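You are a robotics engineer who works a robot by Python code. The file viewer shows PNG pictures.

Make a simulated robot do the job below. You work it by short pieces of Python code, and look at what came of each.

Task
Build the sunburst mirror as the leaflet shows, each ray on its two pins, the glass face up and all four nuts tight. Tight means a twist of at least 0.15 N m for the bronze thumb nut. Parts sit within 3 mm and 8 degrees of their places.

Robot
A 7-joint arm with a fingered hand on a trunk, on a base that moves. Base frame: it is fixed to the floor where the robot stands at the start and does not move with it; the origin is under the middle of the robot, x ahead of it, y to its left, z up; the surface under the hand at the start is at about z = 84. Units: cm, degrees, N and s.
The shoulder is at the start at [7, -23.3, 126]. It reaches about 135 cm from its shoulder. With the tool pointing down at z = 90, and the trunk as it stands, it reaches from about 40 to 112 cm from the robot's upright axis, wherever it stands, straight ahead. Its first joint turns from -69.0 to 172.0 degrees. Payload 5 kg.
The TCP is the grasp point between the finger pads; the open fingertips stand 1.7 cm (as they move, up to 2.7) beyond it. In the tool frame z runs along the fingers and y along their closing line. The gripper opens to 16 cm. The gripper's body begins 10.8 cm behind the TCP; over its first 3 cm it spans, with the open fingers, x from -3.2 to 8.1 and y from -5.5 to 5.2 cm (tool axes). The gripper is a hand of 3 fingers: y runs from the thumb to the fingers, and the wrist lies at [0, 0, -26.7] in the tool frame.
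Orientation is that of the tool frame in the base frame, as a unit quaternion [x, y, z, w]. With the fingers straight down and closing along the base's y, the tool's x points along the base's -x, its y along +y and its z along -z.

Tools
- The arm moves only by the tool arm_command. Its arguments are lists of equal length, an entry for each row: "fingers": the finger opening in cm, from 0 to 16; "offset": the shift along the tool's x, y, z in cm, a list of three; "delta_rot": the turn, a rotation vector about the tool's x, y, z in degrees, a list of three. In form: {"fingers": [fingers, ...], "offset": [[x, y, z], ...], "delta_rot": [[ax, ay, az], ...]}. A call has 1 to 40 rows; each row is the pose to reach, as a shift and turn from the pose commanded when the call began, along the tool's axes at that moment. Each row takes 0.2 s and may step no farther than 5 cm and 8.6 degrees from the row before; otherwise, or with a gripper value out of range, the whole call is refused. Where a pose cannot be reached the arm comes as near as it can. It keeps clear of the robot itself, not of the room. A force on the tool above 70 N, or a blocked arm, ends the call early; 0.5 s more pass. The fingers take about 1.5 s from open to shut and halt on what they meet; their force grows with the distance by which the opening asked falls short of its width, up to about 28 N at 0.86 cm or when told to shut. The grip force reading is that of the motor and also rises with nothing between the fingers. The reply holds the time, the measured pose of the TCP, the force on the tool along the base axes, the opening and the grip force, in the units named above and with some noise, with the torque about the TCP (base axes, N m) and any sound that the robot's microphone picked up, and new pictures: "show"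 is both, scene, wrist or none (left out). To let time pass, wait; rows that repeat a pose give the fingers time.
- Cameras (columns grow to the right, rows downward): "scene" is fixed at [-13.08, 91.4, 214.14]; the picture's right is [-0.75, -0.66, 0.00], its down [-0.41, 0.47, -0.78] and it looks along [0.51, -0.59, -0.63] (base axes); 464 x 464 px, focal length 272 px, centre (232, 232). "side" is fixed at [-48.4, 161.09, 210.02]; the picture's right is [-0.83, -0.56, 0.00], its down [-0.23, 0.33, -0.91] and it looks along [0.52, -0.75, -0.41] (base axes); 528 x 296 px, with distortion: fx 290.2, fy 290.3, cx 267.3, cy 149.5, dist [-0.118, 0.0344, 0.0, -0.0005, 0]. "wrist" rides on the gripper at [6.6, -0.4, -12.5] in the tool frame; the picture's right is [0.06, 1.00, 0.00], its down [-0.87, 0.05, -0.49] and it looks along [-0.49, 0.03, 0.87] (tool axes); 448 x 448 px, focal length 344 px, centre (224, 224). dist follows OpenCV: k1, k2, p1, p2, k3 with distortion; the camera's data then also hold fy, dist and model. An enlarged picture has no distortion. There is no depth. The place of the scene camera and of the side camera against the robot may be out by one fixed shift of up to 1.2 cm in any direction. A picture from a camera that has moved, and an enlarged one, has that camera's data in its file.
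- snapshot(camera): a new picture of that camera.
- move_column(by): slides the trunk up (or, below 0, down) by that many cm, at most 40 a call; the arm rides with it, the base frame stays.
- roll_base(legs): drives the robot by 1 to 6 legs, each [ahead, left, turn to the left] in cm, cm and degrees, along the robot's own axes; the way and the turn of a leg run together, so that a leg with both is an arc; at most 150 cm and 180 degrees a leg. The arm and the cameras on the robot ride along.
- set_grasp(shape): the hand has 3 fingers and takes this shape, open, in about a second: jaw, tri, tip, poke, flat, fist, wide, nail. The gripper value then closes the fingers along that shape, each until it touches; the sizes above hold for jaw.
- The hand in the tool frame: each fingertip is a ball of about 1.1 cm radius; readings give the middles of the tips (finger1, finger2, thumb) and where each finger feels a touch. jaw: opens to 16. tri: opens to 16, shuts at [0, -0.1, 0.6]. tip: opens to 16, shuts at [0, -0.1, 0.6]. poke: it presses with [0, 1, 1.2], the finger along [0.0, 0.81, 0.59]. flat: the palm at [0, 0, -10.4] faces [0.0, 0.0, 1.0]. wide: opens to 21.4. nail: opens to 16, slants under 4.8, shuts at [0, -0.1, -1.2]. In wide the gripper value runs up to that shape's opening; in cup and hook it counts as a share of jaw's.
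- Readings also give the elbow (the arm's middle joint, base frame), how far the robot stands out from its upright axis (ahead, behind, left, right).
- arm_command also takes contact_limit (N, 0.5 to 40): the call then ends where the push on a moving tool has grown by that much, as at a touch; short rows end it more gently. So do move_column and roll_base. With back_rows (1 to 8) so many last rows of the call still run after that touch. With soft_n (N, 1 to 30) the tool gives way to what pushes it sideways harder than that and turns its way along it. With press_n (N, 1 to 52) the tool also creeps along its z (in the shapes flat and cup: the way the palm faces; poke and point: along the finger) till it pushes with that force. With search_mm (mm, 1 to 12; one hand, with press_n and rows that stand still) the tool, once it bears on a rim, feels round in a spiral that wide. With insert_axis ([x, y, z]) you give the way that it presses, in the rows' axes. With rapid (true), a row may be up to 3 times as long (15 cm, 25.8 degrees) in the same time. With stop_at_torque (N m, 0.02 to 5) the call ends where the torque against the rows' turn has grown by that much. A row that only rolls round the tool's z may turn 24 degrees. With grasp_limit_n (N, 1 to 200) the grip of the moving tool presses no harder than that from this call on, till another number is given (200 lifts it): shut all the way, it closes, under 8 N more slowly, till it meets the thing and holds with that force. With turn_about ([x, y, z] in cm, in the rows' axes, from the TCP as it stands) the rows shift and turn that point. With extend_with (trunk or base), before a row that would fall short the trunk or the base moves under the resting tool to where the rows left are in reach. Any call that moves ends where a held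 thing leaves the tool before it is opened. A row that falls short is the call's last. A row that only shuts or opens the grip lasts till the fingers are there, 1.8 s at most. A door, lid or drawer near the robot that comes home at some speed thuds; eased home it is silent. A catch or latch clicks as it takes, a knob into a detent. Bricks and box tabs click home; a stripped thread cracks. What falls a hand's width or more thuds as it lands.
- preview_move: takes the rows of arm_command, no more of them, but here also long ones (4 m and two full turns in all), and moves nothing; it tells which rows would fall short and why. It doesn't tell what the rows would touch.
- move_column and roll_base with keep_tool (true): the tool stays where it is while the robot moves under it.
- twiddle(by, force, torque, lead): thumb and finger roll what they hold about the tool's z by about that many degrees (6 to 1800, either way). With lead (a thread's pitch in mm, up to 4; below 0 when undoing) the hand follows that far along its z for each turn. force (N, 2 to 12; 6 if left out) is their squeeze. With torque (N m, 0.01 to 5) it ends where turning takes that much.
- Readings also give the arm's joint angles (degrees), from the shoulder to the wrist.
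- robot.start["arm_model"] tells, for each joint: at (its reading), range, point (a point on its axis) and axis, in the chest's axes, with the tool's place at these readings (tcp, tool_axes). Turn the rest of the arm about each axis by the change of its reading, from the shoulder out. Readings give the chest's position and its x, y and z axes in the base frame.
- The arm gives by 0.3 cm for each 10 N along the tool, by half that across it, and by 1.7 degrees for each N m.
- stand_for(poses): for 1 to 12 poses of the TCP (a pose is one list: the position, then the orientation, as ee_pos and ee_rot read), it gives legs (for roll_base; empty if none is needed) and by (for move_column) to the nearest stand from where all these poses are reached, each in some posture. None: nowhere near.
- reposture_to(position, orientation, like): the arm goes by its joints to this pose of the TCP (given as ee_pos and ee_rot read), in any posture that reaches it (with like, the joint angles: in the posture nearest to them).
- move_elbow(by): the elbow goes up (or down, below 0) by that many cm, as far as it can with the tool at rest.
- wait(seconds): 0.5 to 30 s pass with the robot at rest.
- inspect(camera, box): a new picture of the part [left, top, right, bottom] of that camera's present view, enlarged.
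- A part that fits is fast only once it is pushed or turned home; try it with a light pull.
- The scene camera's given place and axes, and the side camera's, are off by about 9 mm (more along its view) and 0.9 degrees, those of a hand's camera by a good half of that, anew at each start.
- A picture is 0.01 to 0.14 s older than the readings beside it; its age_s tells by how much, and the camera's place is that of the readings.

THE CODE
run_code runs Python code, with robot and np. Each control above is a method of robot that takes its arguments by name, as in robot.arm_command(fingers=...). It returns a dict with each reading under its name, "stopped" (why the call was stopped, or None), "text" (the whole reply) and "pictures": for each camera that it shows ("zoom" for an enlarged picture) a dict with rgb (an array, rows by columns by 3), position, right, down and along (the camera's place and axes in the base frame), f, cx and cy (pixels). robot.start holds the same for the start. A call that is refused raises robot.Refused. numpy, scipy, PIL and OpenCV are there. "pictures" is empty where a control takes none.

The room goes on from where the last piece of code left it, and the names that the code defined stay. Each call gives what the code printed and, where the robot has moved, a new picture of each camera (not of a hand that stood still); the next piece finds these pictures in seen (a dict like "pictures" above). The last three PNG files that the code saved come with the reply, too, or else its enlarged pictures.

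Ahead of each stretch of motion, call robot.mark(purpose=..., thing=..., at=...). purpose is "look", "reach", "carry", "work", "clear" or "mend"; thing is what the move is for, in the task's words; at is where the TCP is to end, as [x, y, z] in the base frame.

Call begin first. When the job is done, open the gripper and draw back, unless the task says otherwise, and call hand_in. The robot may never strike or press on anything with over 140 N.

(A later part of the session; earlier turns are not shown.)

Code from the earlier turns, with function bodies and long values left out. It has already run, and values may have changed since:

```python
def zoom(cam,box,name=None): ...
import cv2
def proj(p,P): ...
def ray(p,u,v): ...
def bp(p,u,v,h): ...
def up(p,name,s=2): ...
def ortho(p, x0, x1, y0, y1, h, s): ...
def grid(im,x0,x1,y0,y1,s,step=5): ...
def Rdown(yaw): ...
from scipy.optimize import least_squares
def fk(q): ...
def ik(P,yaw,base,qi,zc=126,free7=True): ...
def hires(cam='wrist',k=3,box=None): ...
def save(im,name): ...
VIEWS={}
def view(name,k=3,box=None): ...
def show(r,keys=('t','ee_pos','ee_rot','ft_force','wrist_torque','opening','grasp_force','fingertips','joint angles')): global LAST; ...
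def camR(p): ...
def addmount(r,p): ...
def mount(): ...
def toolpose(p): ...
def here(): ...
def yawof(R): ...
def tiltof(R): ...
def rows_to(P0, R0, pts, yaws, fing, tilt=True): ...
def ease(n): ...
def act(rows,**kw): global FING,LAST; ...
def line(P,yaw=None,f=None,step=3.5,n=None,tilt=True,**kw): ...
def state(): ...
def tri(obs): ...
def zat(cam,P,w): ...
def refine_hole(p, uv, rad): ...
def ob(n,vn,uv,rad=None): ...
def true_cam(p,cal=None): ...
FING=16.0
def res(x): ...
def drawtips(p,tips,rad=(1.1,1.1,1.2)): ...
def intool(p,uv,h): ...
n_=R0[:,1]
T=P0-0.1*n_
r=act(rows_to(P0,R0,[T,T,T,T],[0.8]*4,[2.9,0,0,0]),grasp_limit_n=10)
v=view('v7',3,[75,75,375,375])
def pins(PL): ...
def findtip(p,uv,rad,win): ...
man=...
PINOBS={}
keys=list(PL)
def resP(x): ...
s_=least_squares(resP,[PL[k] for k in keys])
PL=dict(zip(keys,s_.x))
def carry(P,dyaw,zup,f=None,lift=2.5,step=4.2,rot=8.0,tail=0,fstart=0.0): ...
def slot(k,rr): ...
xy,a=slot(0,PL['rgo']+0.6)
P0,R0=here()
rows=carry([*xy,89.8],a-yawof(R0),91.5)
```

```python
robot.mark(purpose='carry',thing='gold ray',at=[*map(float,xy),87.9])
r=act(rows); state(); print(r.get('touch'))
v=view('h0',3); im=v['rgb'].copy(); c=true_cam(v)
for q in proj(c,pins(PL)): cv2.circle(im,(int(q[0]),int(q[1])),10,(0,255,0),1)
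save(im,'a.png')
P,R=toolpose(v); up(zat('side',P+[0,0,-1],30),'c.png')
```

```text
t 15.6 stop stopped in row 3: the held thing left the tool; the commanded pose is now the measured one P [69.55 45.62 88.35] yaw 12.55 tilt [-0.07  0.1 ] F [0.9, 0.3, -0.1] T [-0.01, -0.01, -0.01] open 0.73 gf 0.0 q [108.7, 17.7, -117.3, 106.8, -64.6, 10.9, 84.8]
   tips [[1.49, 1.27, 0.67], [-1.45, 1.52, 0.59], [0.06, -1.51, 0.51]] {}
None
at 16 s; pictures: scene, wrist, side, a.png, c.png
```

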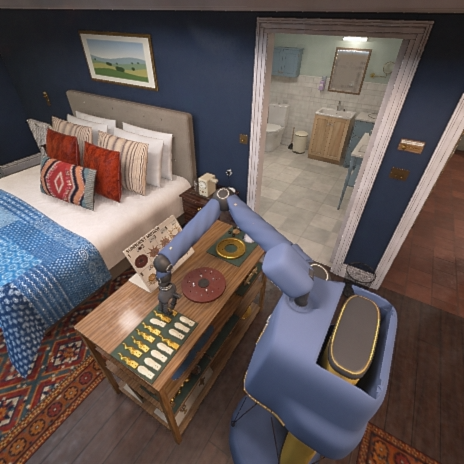

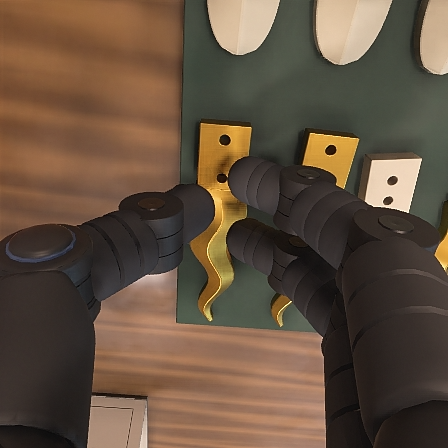

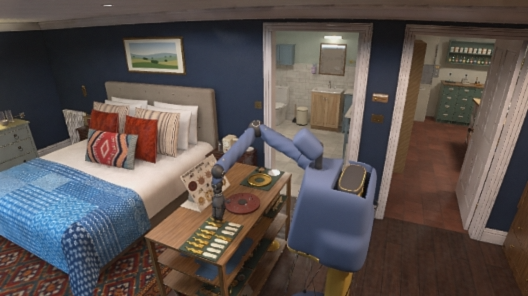

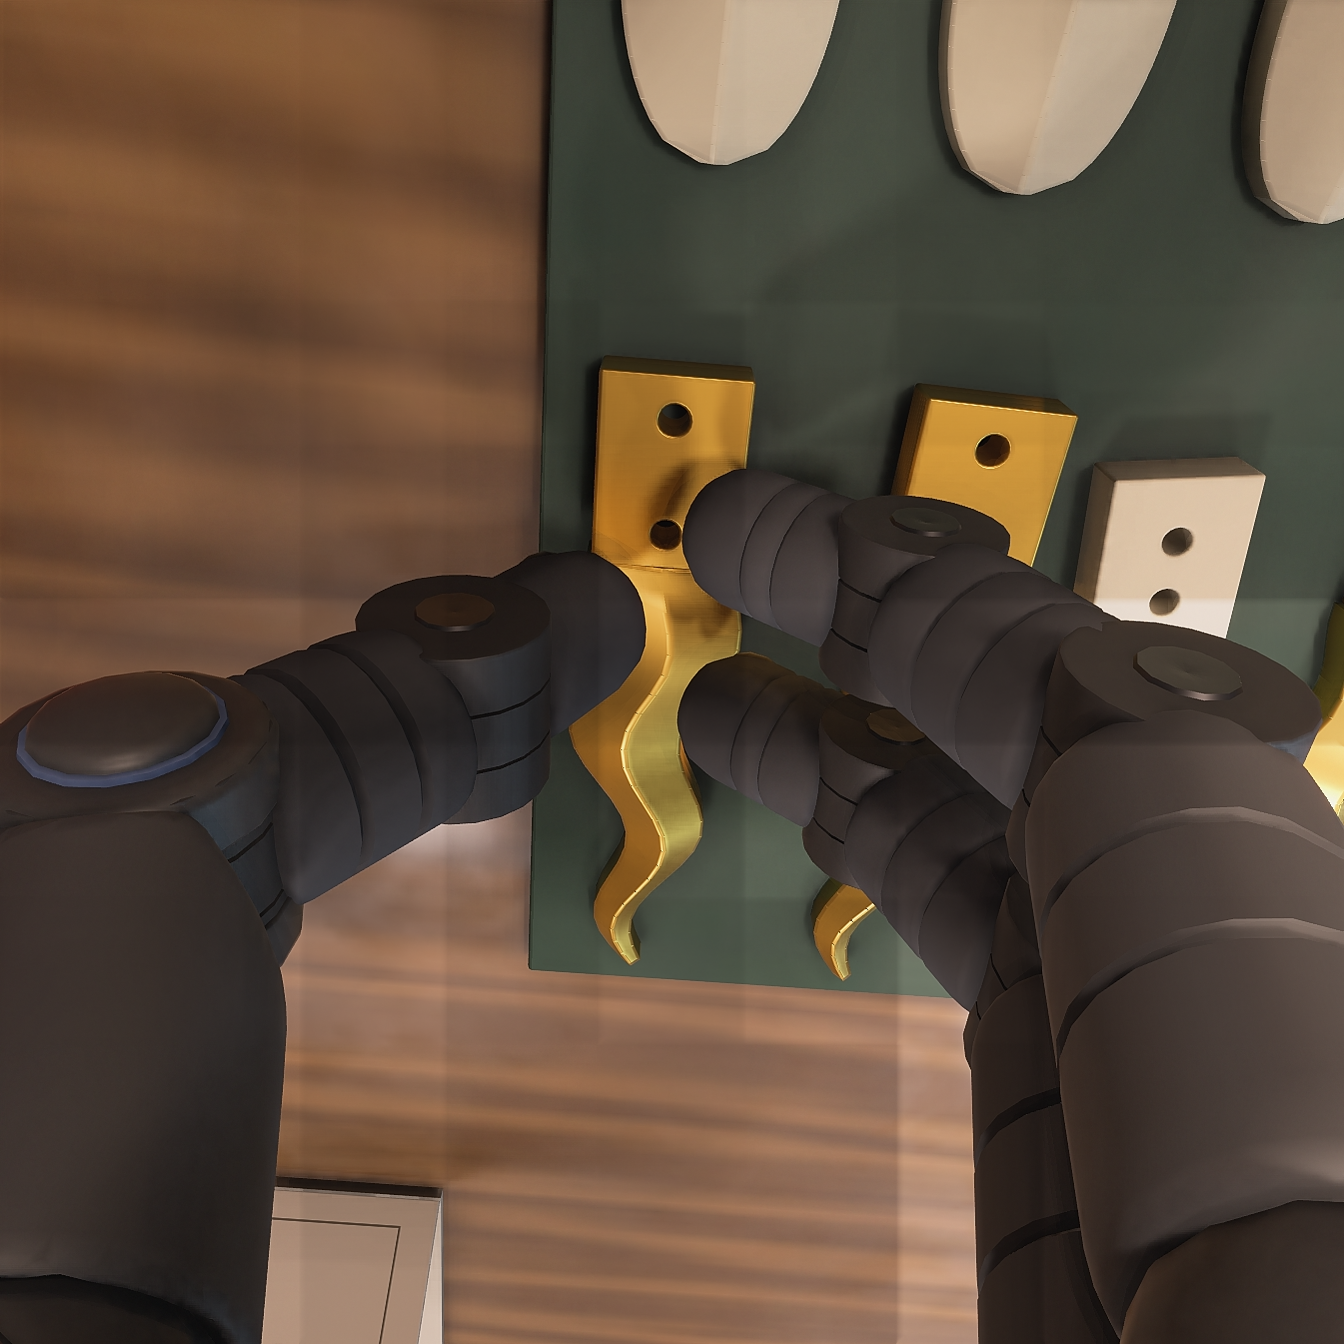

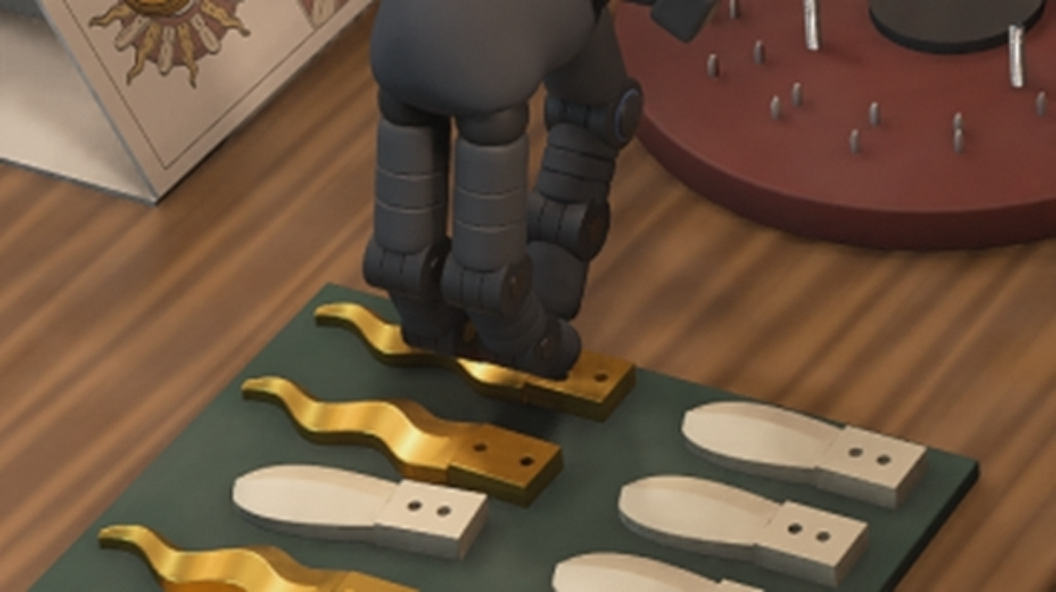

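```python
a=hires('wrist',6,[190,110,448,260]); save(a,'a.png'); VIEWS['h0z']=a
b=hires('wrist',6,[165,170,315,330]); save(b,'b.png')
```

```text
at 16 s; pictures: a.png, b.png
```

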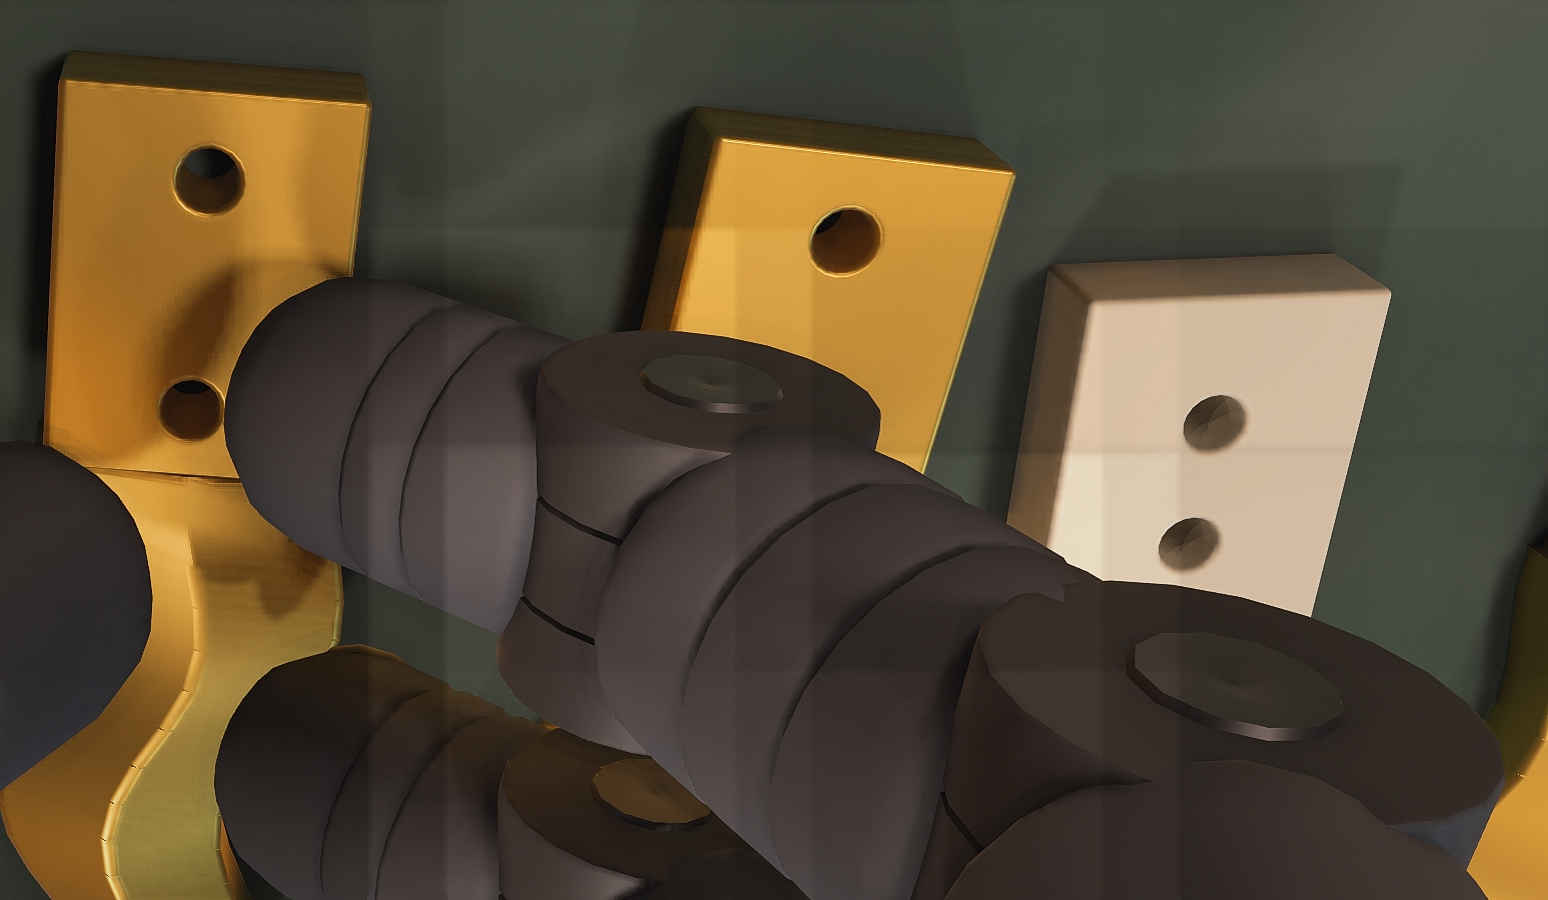

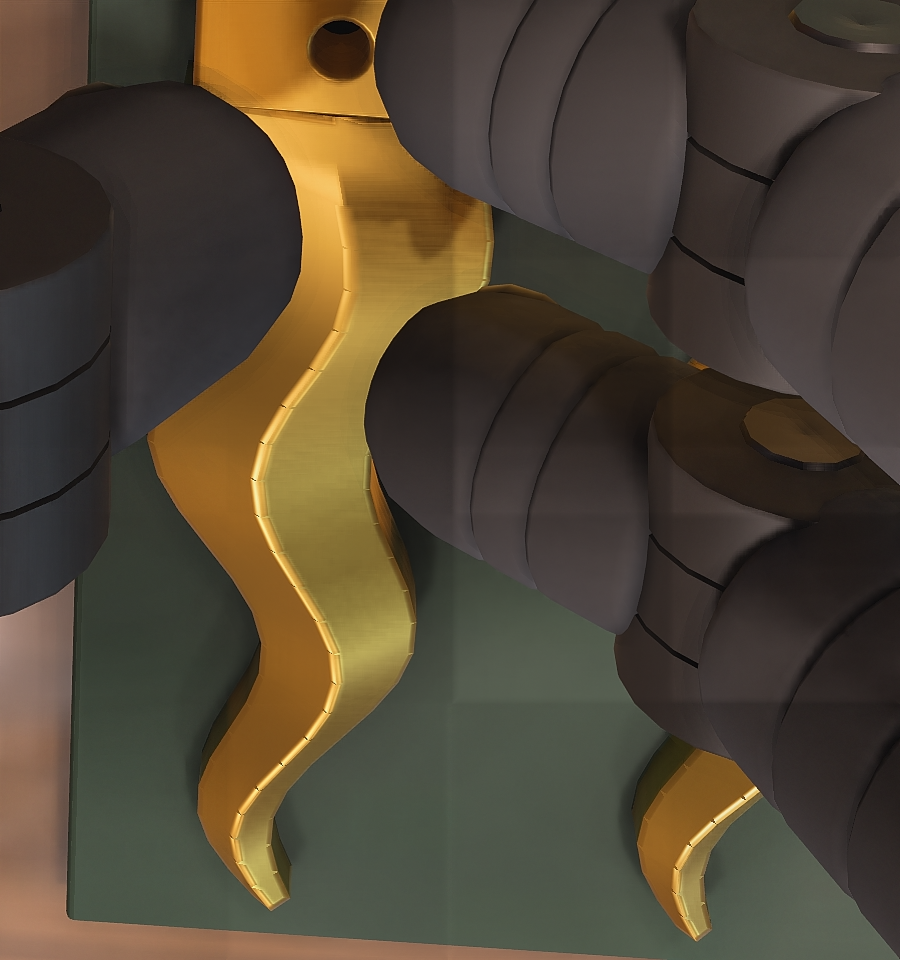

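```python
a=VIEWS['h0z']; c=true_cam(a)
for top,bot in [((1016,173),(978,138)),((719,138),(694,107)),((1392,292),(1337,254)),((1089,303),(1049,267)),((371,103),(362,73))]:
    X=bp(c,*top,85.72); ds=np.arange(0.3,1.4,0.01); e=[np.linalg.norm(proj(c,X-[0,0,d])-bot) for d in ds]; print(X,ds[np.argmin(e)].round(2),np.min(e).round(1))
h0=VIEWS['h0']
for n,uv,rad in [('1i',(675,420),16),('2i',(992,451),16),('ci',(1177,542),14),('co',(1164,602),14)]:
    uv,sz=refine_hole(h0,uv,rad); print(n,*intool(h0,uv,85.72),np.round(sz,1))
print('1o',intool(a,(191,409),85.72))
o=ortho(true_cam(h0),64,81,42,58,85.5,60); save(grid(o,64,81,42,58,60,1),'a.png')
```

```text
[65.117 50.967 85.72 ] 0.95 2.5
[65.529 48.657 85.72 ] 0.94 0.2
[65.117 54.286 85.72 ] 0.94 1.0
[65.895 52.023 85.72 ] 0.9 0.4
[66.047 46.011 85.72 ] 0.96 1.0
1i [66.973 45.012 85.72 ] [ 2.647 -0.042  2.636] [33.5 34.9]
2i [65.995 49.944 85.72 ] [2.53  4.985 2.646] [31.1 36. ]
ci [66.527 53.524 85.72 ] [1.232 8.364 2.651] [26.1 32.9]
co [67.567 53.883 85.72 ] [0.139 8.488 2.651] [24.  32.2]
1o (array([68.836, 45.408, 85.72 ]), array([ 0.743, -0.06 ,  2.634]))
at 16 s; pictures: a.png
```

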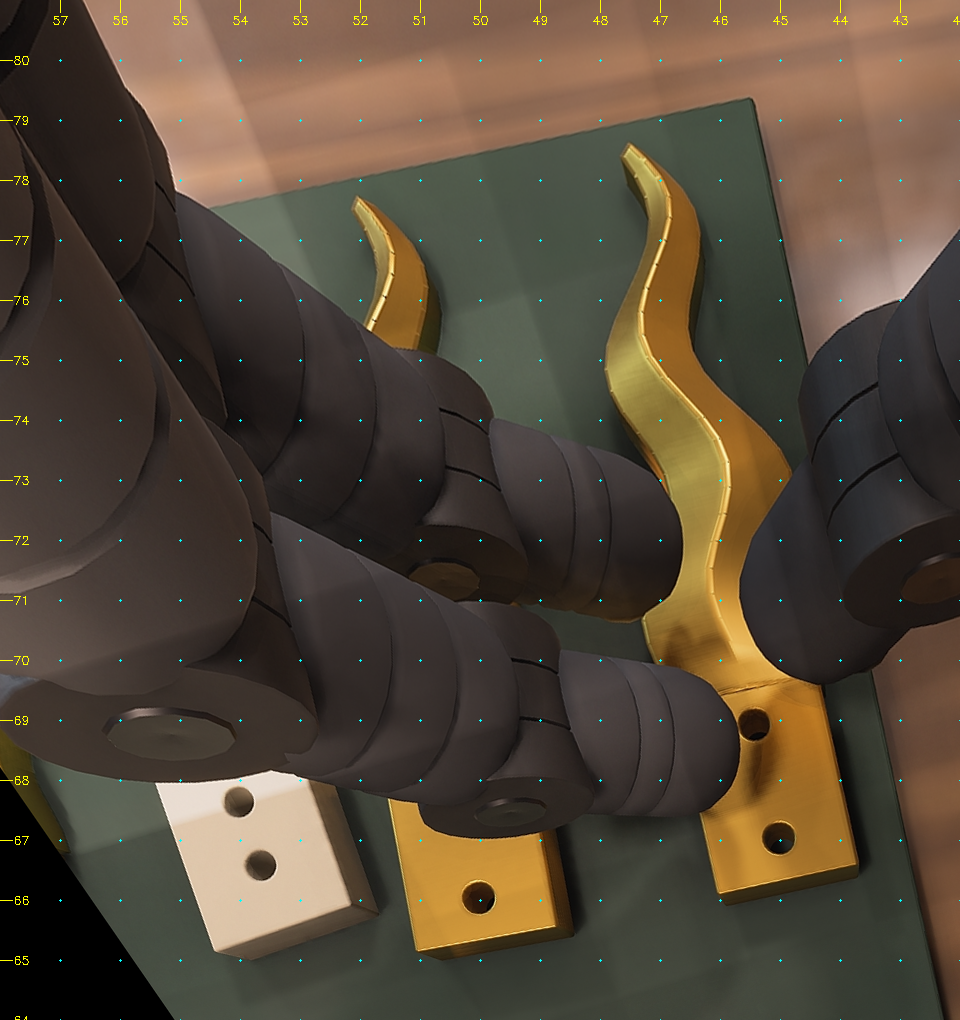

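```python
hi=np.array([66.973,45.012,85.72]); ho=np.array([68.836,45.408,85.72])
u=(ho-hi)/np.linalg.norm(ho-hi); n_=np.array([-u[1],u[0],0]); yaw=np.degrees(np.arctan2(u[1],u[0])); print(yaw)
G=ho-0.9*u
robot.mark(purpose='mend',thing='gold ray',at=[float(G[0]),float(G[1]),86.4])
P0,R0=here(); dy=yaw-yawof(R0)
pts=[P0+(np.r_[G[:2],88.1]-P0)*a for a in (0.2,0.45,0.7,0.9,1.0)]+[[*G[:2],z] for z in (87.9,87.5,87.1,86.8,86.6)]
r=act(rows_to(P0,R0,pts,[dy]*10,[2.0,2.8,3.0,3.0,3.0]+[3.0]*5)); state()
z4=[[0,0,0]]*4
r=act(dict(fingers=[3.0]*4,offset=z4,delta_rot=z4),press_n=4); print(r['text']); state()
v=view('v8',3,[75,75,375,375]); save(drawtips(v,v['tips']),'a.png')
```

```text
12.000209671885319
t 18.7 stop None P [67.88 45.16 86.58] yaw 12.01 tilt [-0.05  0.28] F [0.7, 1.4, 2.9] T [0.11, -0.07, -0.04] open 3.06 gf 0.1 q [107.6, 18.1, -117.8, 109.0, -63.8, 8.7, 86.8]
   tips [[1.52, 2.44, 0.58], [-1.51, 2.54, 0.65], [0.03, -2.71, 0.47]] {'touch': [[1.48, 2.39, 1.98], [-1.52, 2.43, 1.88], None]}
t: 20.0
ee_pos: [67.81, 45.17, 86.58]
ee_rot: [-0.105, 0.995, 0.003, 0.0]
ft_force: [0.4, 0.5, 5.1]
mean force: [0.9, 1.26, 3.61]
wrist_torque: [0.17, -0.05, -0.03]
opening: 2.94
grasp_force: 0.0
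shape: jaw
fingertips: [[1.54, 2.58, 0.73], [-1.47, 2.58, 0.64], [0.03, -2.71, 0.47]]
touch: [[1.55, 2.4, 1.89], [-1.51, 2.38, 1.87], -]
joint angles: [107.6, 18.2, -117.7, 109.1, -63.7, 8.6, 86.8]
elbow: [65.18, 6.18, 140.7]
joints allow a turn about the tool's z of: [90.0, -270.0]
trunk travel left (down, up): [-65.0, 29.0]
robot x, y, heading: [0.34, 32.71, 9.9]
stands out: [73.3, 28.0, 28.0, 46.7]
chest position: [0.7, 32.92, 126.02]
chest axes: [[0.9849, 0.1732, -0.0047], [-0.1732, 0.9849, 0.0024], [0.005, -0.0015, 1.0]]
t 20.0 stop None P [67.85 45.15 86.73] yaw 12.10 tilt [0.03 0.37] F [0.4, 0.5, 5.1] T [0.17, -0.05, -0.03] open 2.94 gf 0.0 q [107.6, 18.2, -117.7, 109.1, -63.7, 8.6, 86.8]
   tips [[1.54, 2.58, 0.73], [-1.47, 2.58, 0.64], [0.03, -2.71, 0.47]] {'mean force': [0.9, 1.26, 3.61], 'touch': [[1.55, 2.4, 1.89], [-1.51, 2.38, 1.87], None]}
at 20 s; pictures: scene, wrist, side, a.png
```

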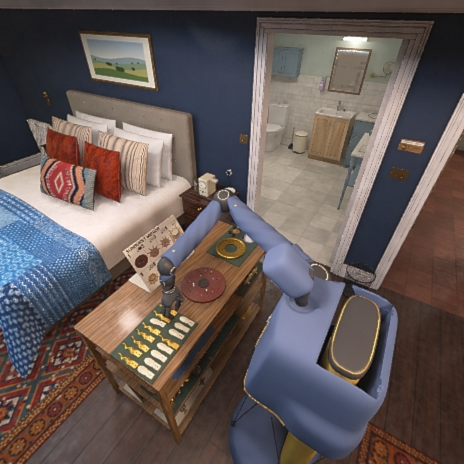

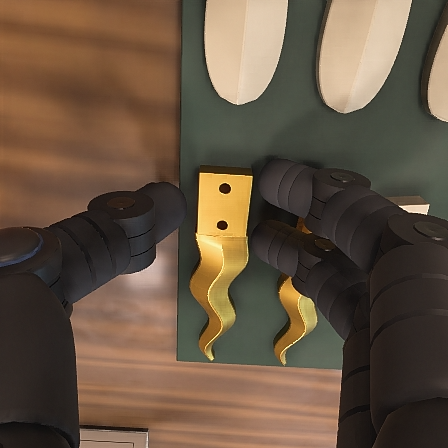

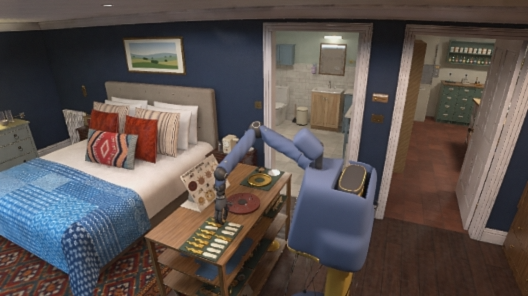

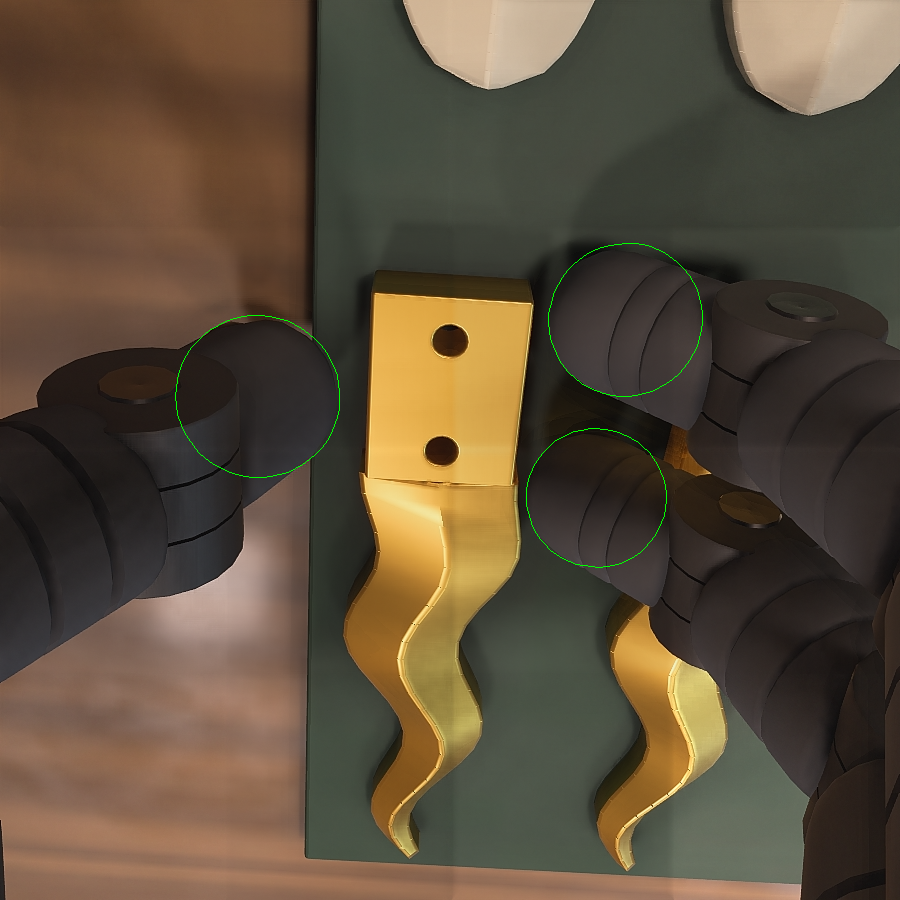

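```python
z4=[[0,0,0]]*5
r=act(dict(fingers=[0]*5,offset=z4,delta_rot=z4),press_n=3,grasp_limit_n=5); state()
r=act(dict(fingers=[0]*4,offset=[[0,0,-0.2],[0,0,-0.5],[0,0,-0.9],[0,0,-1.3]],delta_rot=[[0,0,0]]*4)); print(r['text']); state()
v=view('v9',3,[75,75,375,375]); save(drawtips(v,v['tips']),'a.png')
P,R=toolpose(v); up(zat('side',P+[0,0,0],30),'c.png')
```

```text
t 21.7 stop None P [67.81 45.16 86.67] yaw 12.01 tilt [-0.12  0.09] F [0.2, 0.9, 3.6] T [0.01, 0.02, -0.01] open 1.96 gf 5.3 q [107.6, 18.1, -117.7, 109.0, -63.9, 8.7, 86.7]
   tips [[1.47, 2.02, 0.61], [-1.55, 2.03, 0.61], [0.0, -2.12, 0.53]] {'mean force': [-0.26, 0.56, 1.98], 'touch': [[1.53, 1.3, 0.95], [-1.54, 1.32, 0.91], [-0.07, -1.15, 0.87]]}
t: 23.1
ee_pos: [67.88, 45.15, 87.64]
ee_rot: [-0.106, 0.994, 0.001, -0.001]
ft_force: [1.1, -0.1, -0.6]
wrist_torque: [-0.02, 0.0, 0.0]
opening: 0.31
grasp_force: 0.0
shape: jaw
fingertips: [[1.5, 1.29, 0.63], [-1.46, 1.3, 0.72], [-0.04, -1.33, 0.43]]
joint angles: [108.1, 18.2, -117.2, 109.1, -64.5, 9.4, 86.8]
elbow: [65.14, 6.22, 141.32]
joints allow a turn about the tool's z of: [90.0, -270.0]
trunk travel left (down, up): [-65.0, 29.0]
robot x, y, heading: [0.34, 32.71, 9.9]
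stands out: [73.3, 28.0, 28.0, 46.7]
chest position: [0.74, 32.92, 126.01]
chest axes: [[0.9849, 0.1732, -0.005], [-0.1732, 0.9849, 0.0024], [0.0053, -0.0015, 1.0]]
stopped in row 4: the held thing left the tool; the commanded pose is now the measured one
t 23.1 stop stopped in row 4: the held thing left the tool; the commanded pose is now the measured one P [67.9  45.24 87.63] yaw 12.08 tilt [-0.1   0.11] F [1.1, -0.1, -0.6] T [-0.02, 0.0, 0.0] open 0.31 gf 0.0 q [108.1, 18.2, -117.2, 109.1, -64.5, 9.4, 86.8]
   tips [[1.5, 1.29, 0.63], [-1.46, 1.3, 0.72], [-0.04, -1.33, 0.43]] {}
at 23 s; pictures: scene, wrist, side, a.png, c.png
```

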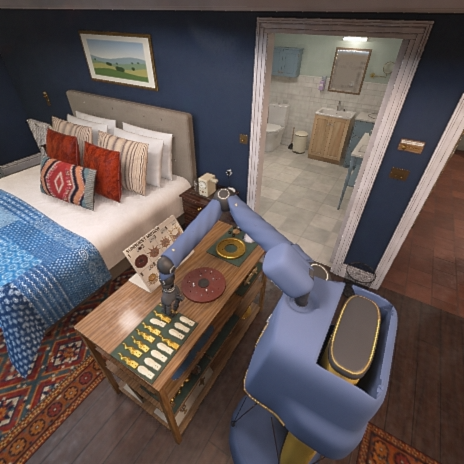

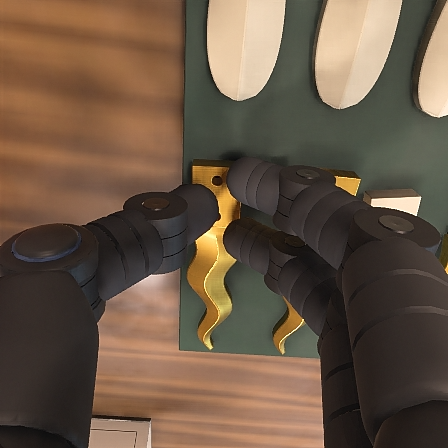

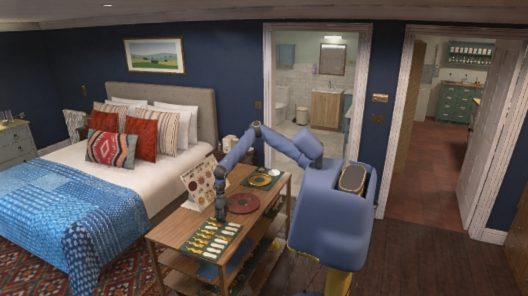

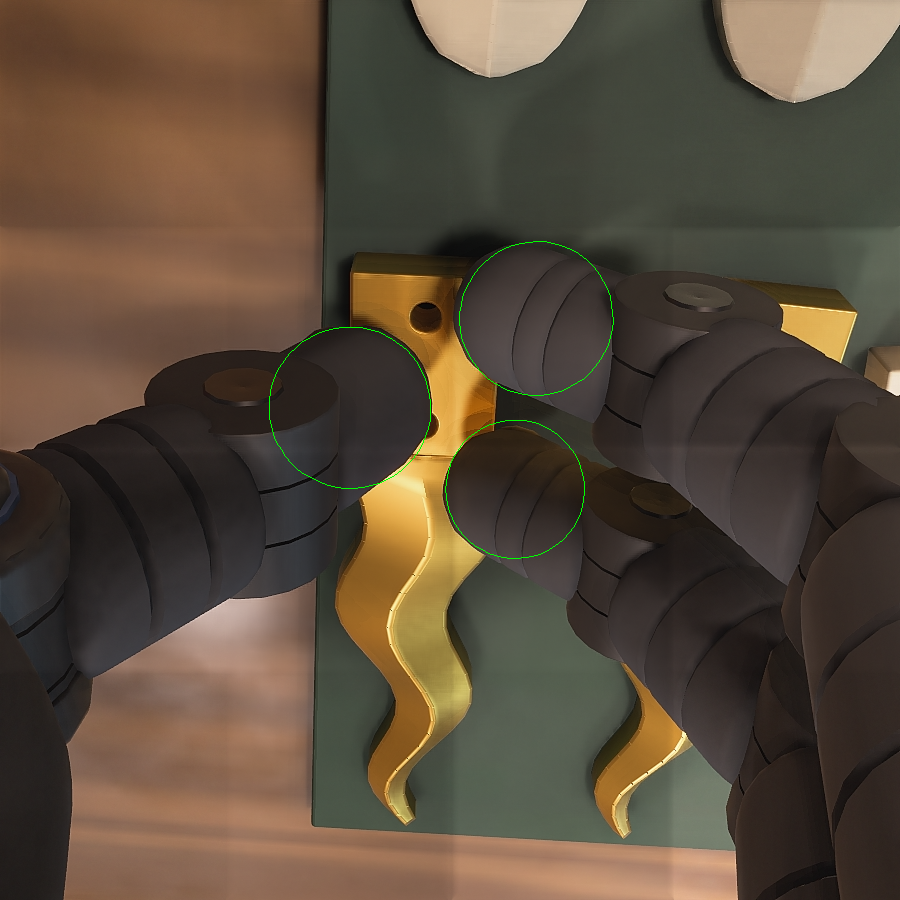

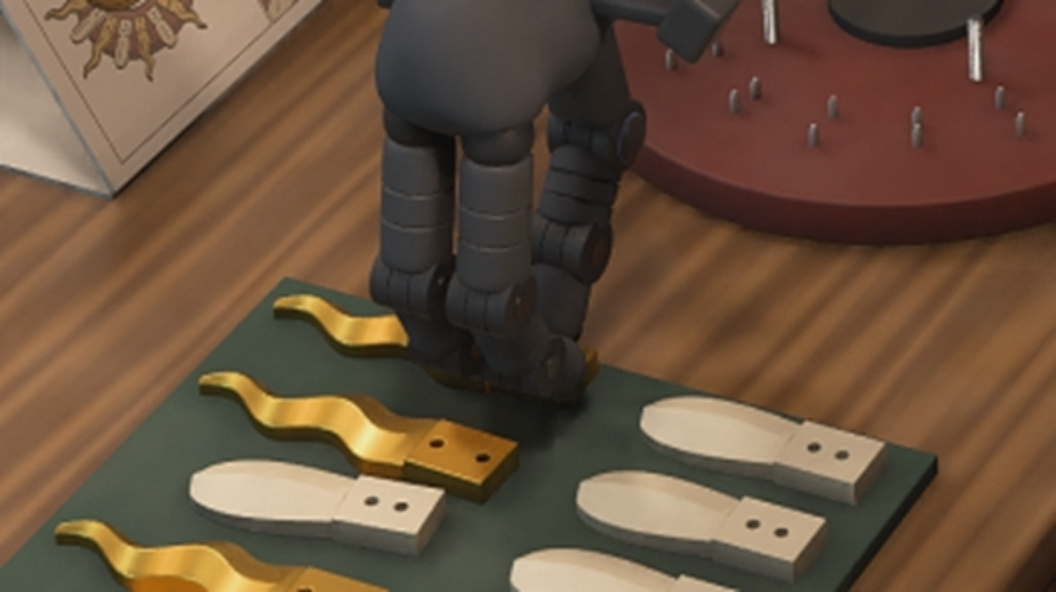

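```python
robot.mark(purpose='mend',thing='gold ray',at=[69.5,45.2,84.9])
P0,R0=here()
r=line([68.6,45.2,89.0],12,2.0,n=2)
r=robot.set_grasp(shape='nail'); LAST=r; FING=16.0
P0,R0=here()
zs=[89,89,89,89,89,88.9,88.7,88.3,87.8,87.3,86.9,86.8]
fs=[13,10,7.5,5.5,4.4,4,4,4,4,4,4,4]
xs=np.linspace(68.7,69.45,12)
r=act(rows_to(P0,R0,[[x,45.2,z] for x,z in zip(xs,zs)],[12-yawof(R0)]*12,fs)); state()
v=view('v10',3); save(drawtips(v,v['tips']),'a.png')
P,R=toolpose(v); up(zat('side',P+[0,0,1],30),'c.png'); up(zat('scene',P+[0,0,1],40),'b.png')
```

```text
t 31.5 stop None P [69.43 45.08 86.89] yaw 12.03 tilt [ 0.02 -0.3 ] F [1.5, 0.1, -0.3] T [0.02, 0.01, 0.0] open 3.98 gf 0.1 q [107.3, 18.0, -117.4, 106.9, -64.9, 9.3, 85.0]
   tips [[1.49, 2.94, -1.24], [-1.52, 2.99, -1.23], [0.0, -3.36, -1.26]] {}
at 31 s; pictures: scene, wrist, side, a.png, c.png, b.png
```

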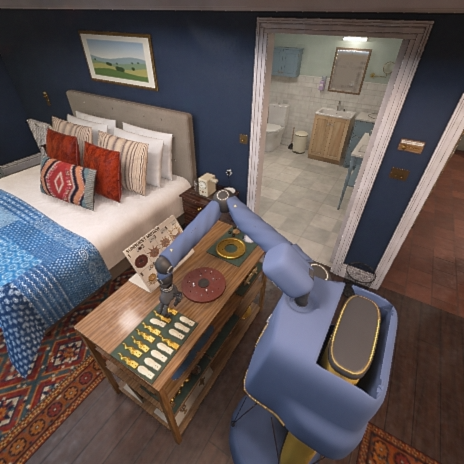

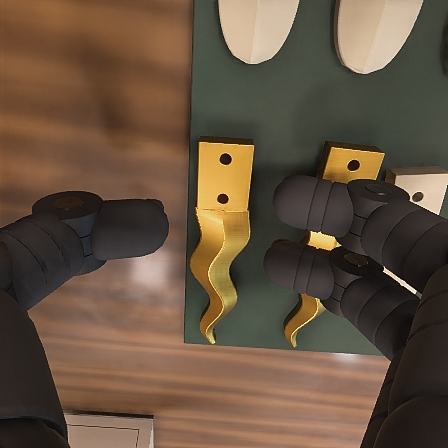

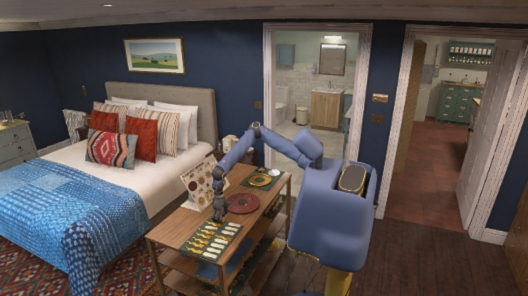

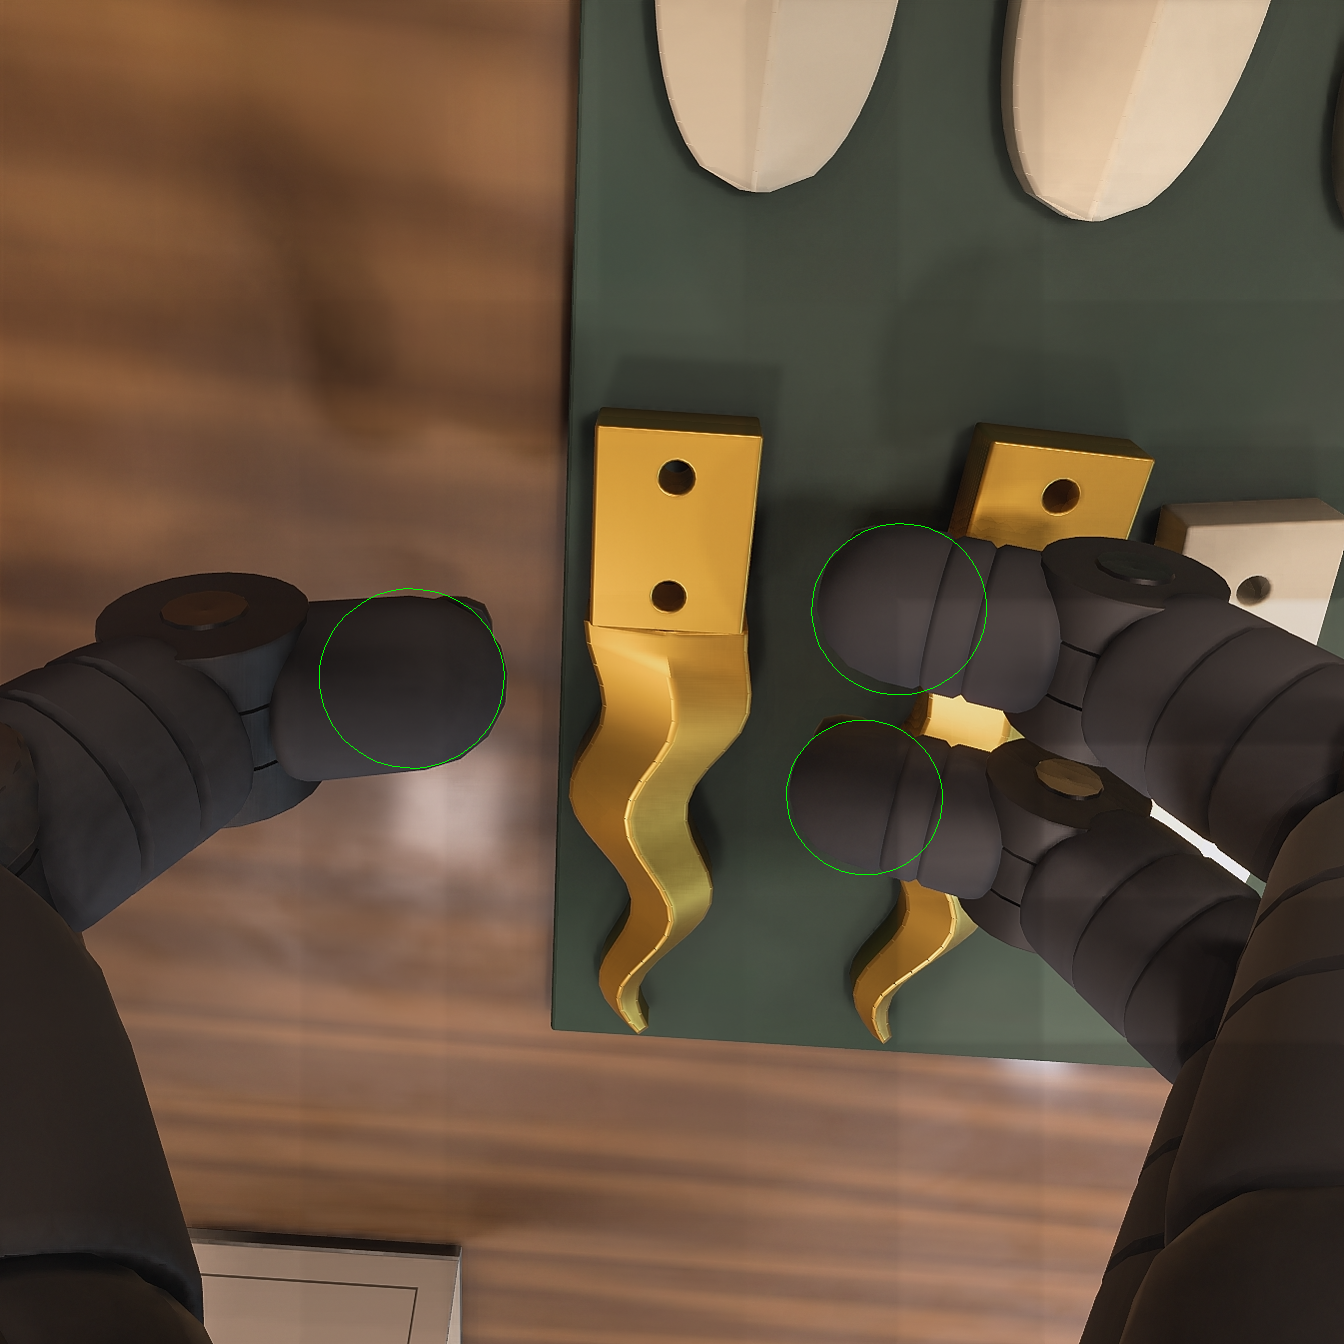

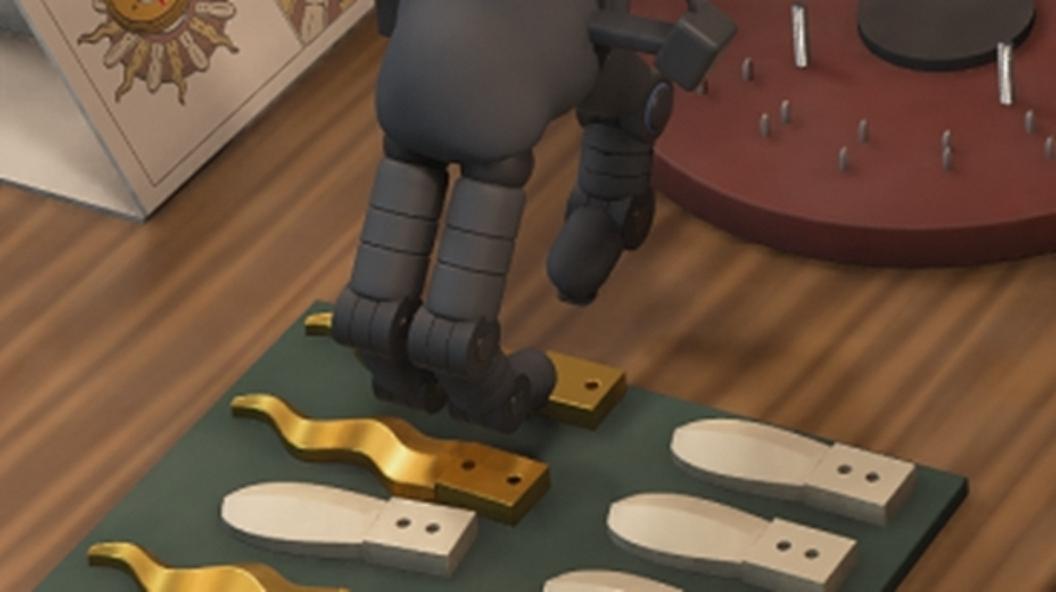

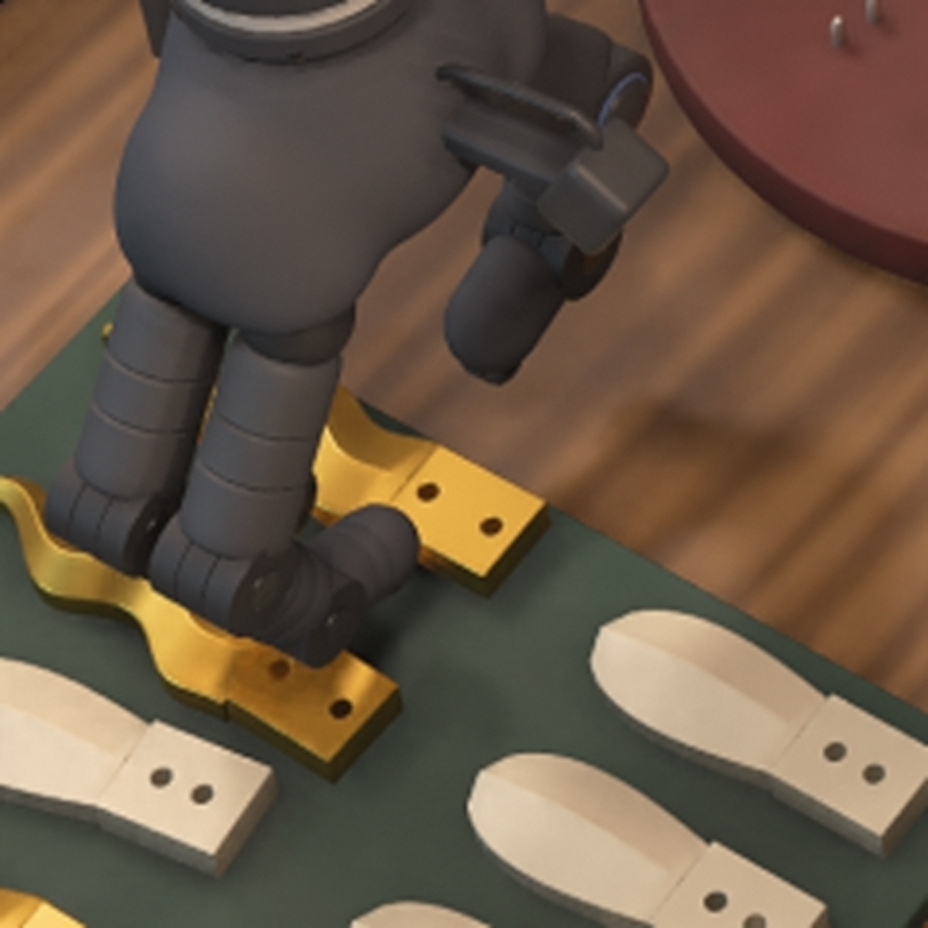

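```python
v10=VIEWS['v10']
for n,uv,rad in [('1i',(677,477),18),('1o',(668,596),16),('2i',(1061,496),18)]:
    uv,sz=refine_hole(v10,uv,rad); print(n,*intool(v10,uv,85.72),np.round(sz,1))
print('2 corner',*intool(v10,(998,440),85.72),'1 corner',*intool(v10,(762,435),85.72), 'mat',*intool(v10,(568,430),84.74))
for uv,xs in [((1136,569),(2.6,2.7,2.8)),((1069,777),(-0.4,-0.3,-0.2)),((204,608),(1.2,1.3,1.4))]:
    c=true_cam(v10); P,R=toolpose(v10); o=R.T@(c['position']-P); d=R.T@ray(c,*uv)
    print([ (o+d*(x-o[0])/d[0]).round(2) for x in xs])
# ridge heights of ray 1 from v2 / v4 (apex of the bends)
for a_,b_ in [((793,497),(627,760)),((816,570),(668,842)),((826,415),(668,660)),((776,650),(617,935))]:
    print(tri([(true_cam(VIEWS['v2']),a_),(true_cam(VIEWS['v4']),b_)]))
```

```text
1i [67.267 44.649 85.72 ] [2.208 0.032 1.168] [35.2 37. ]
1o [69.135 45.065 85.72 ] [0.295 0.051 1.166] [31.7 34.7]
2i [65.966 50.104 85.72 ] [2.344 5.639 1.138] [32.3 39.7]
2 corner [65.45  48.862 85.72 ] [3.108 4.531 1.145] 1 corner [66.322 45.626 85.72 ] [2.929 1.185 1.162] mat [67.339 42.938 84.74 ] [ 2.494 -1.651  2.157]
[array([ 2.6 ,  5.43, -2.03]), array([ 2.7 ,  5.31, -2.27]), array([ 2.8 ,  5.18, -2.51])]
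[array([-0.4 ,  5.43, -2.05]), array([-0.3 ,  5.35, -2.2 ]), array([-0.2 ,  5.27, -2.34])]
[array([ 1.2 , -5.7 , -1.91]), array([ 1.3 , -5.61, -2.1 ]), array([ 1.4 , -5.52, -2.29])]
(array([72.659, 46.025, 86.436]), [1.7, 2.6])
(array([74.844, 47.444, 85.73 ]), [0.2, 0.3])
(array([70.168, 46.086, 86.96 ]), [2.2, 3.4])
(array([77.785, 47.144, 85.494]), [0.1, 0.2])
at 31 s; pictures: none, as the robot has not moved
```

```python
hi=np.array([67.267,44.649,85.72]); ho=np.array([69.135,45.065,85.72])
u=(ho-hi)/np.linalg.norm(ho-hi); n_=np.array([-u[1],u[0],0]); yaw=np.degrees(np.arctan2(u[1],u[0])); print(yaw)
G=ho+0.55*u+0.2*n_
P0,R0=here(); dy=yaw-yawof(R0)
def W(t,z): X=G+t*n_; return [X[0],X[1],z]
pts=[W(0,86.5),W(0,86.1),W(0,85.8),W(0,85.4),W(-0.1,85.12),W(-0.5,85.1),W(-0.9,85.1),W(-1.1,85.1),W(-0.9,85.0),W(-0.87,84.8)]
r=act(rows_to(P0,R0,pts,[dy]*10,[3.3,2.9]+[2.9]*8)); state()
z4=[[0,0,0]]*4
r=act(dict(fingers=[2.9]*4,offset=z4,delta_rot=z4),press_n=3); state()
v=view('v11',3); save(drawtips(v,v['tips']),'a.png')
P,R=toolpose(v); up(zat('side',P+[0,0,1],30),'c.png'); up(zat('scene',P+[0,0,1],40),'b.png')
```

```text
12.554786297039252
t 33.6 stop None P [69.96 44.57 84.95] yaw 12.57 tilt [0.36 0.34] F [0.5, -1.2, 4.0] T [0.2, 0.11, 0.04] open 2.82 gf 0.0 q [106.1, 18.5, -118.6, 106.6, -63.3, 7.6, 83.6]
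   tips [[1.5, 2.39, -1.23], [-1.54, 2.53, -1.27], [0.01, -2.52, -1.36]] {'touch': [[1.5, 5.04, -0.82], [-1.68, 5.35, -0.92], None]}
t 34.8 stop None P [69.97 44.46 84.89] yaw 12.65 tilt [0.22 0.41] F [-1.3, -1.4, 3.0] T [0.16, 0.09, 0.06] open 2.86 gf 0.1 q [106.0, 18.6, -118.6, 106.6, -63.3, 7.6, 83.4]
   tips [[1.5, 2.48, -1.2], [-1.54, 2.53, -1.27], [-0.06, -2.66, -1.27]] {'mean force': [-0.13, -1.0, 3.61], 'touch': [[1.52, 5.2, -0.84], None, None]}
at 35 s; pictures: scene, wrist, side, a.png, c.png, b.png
```

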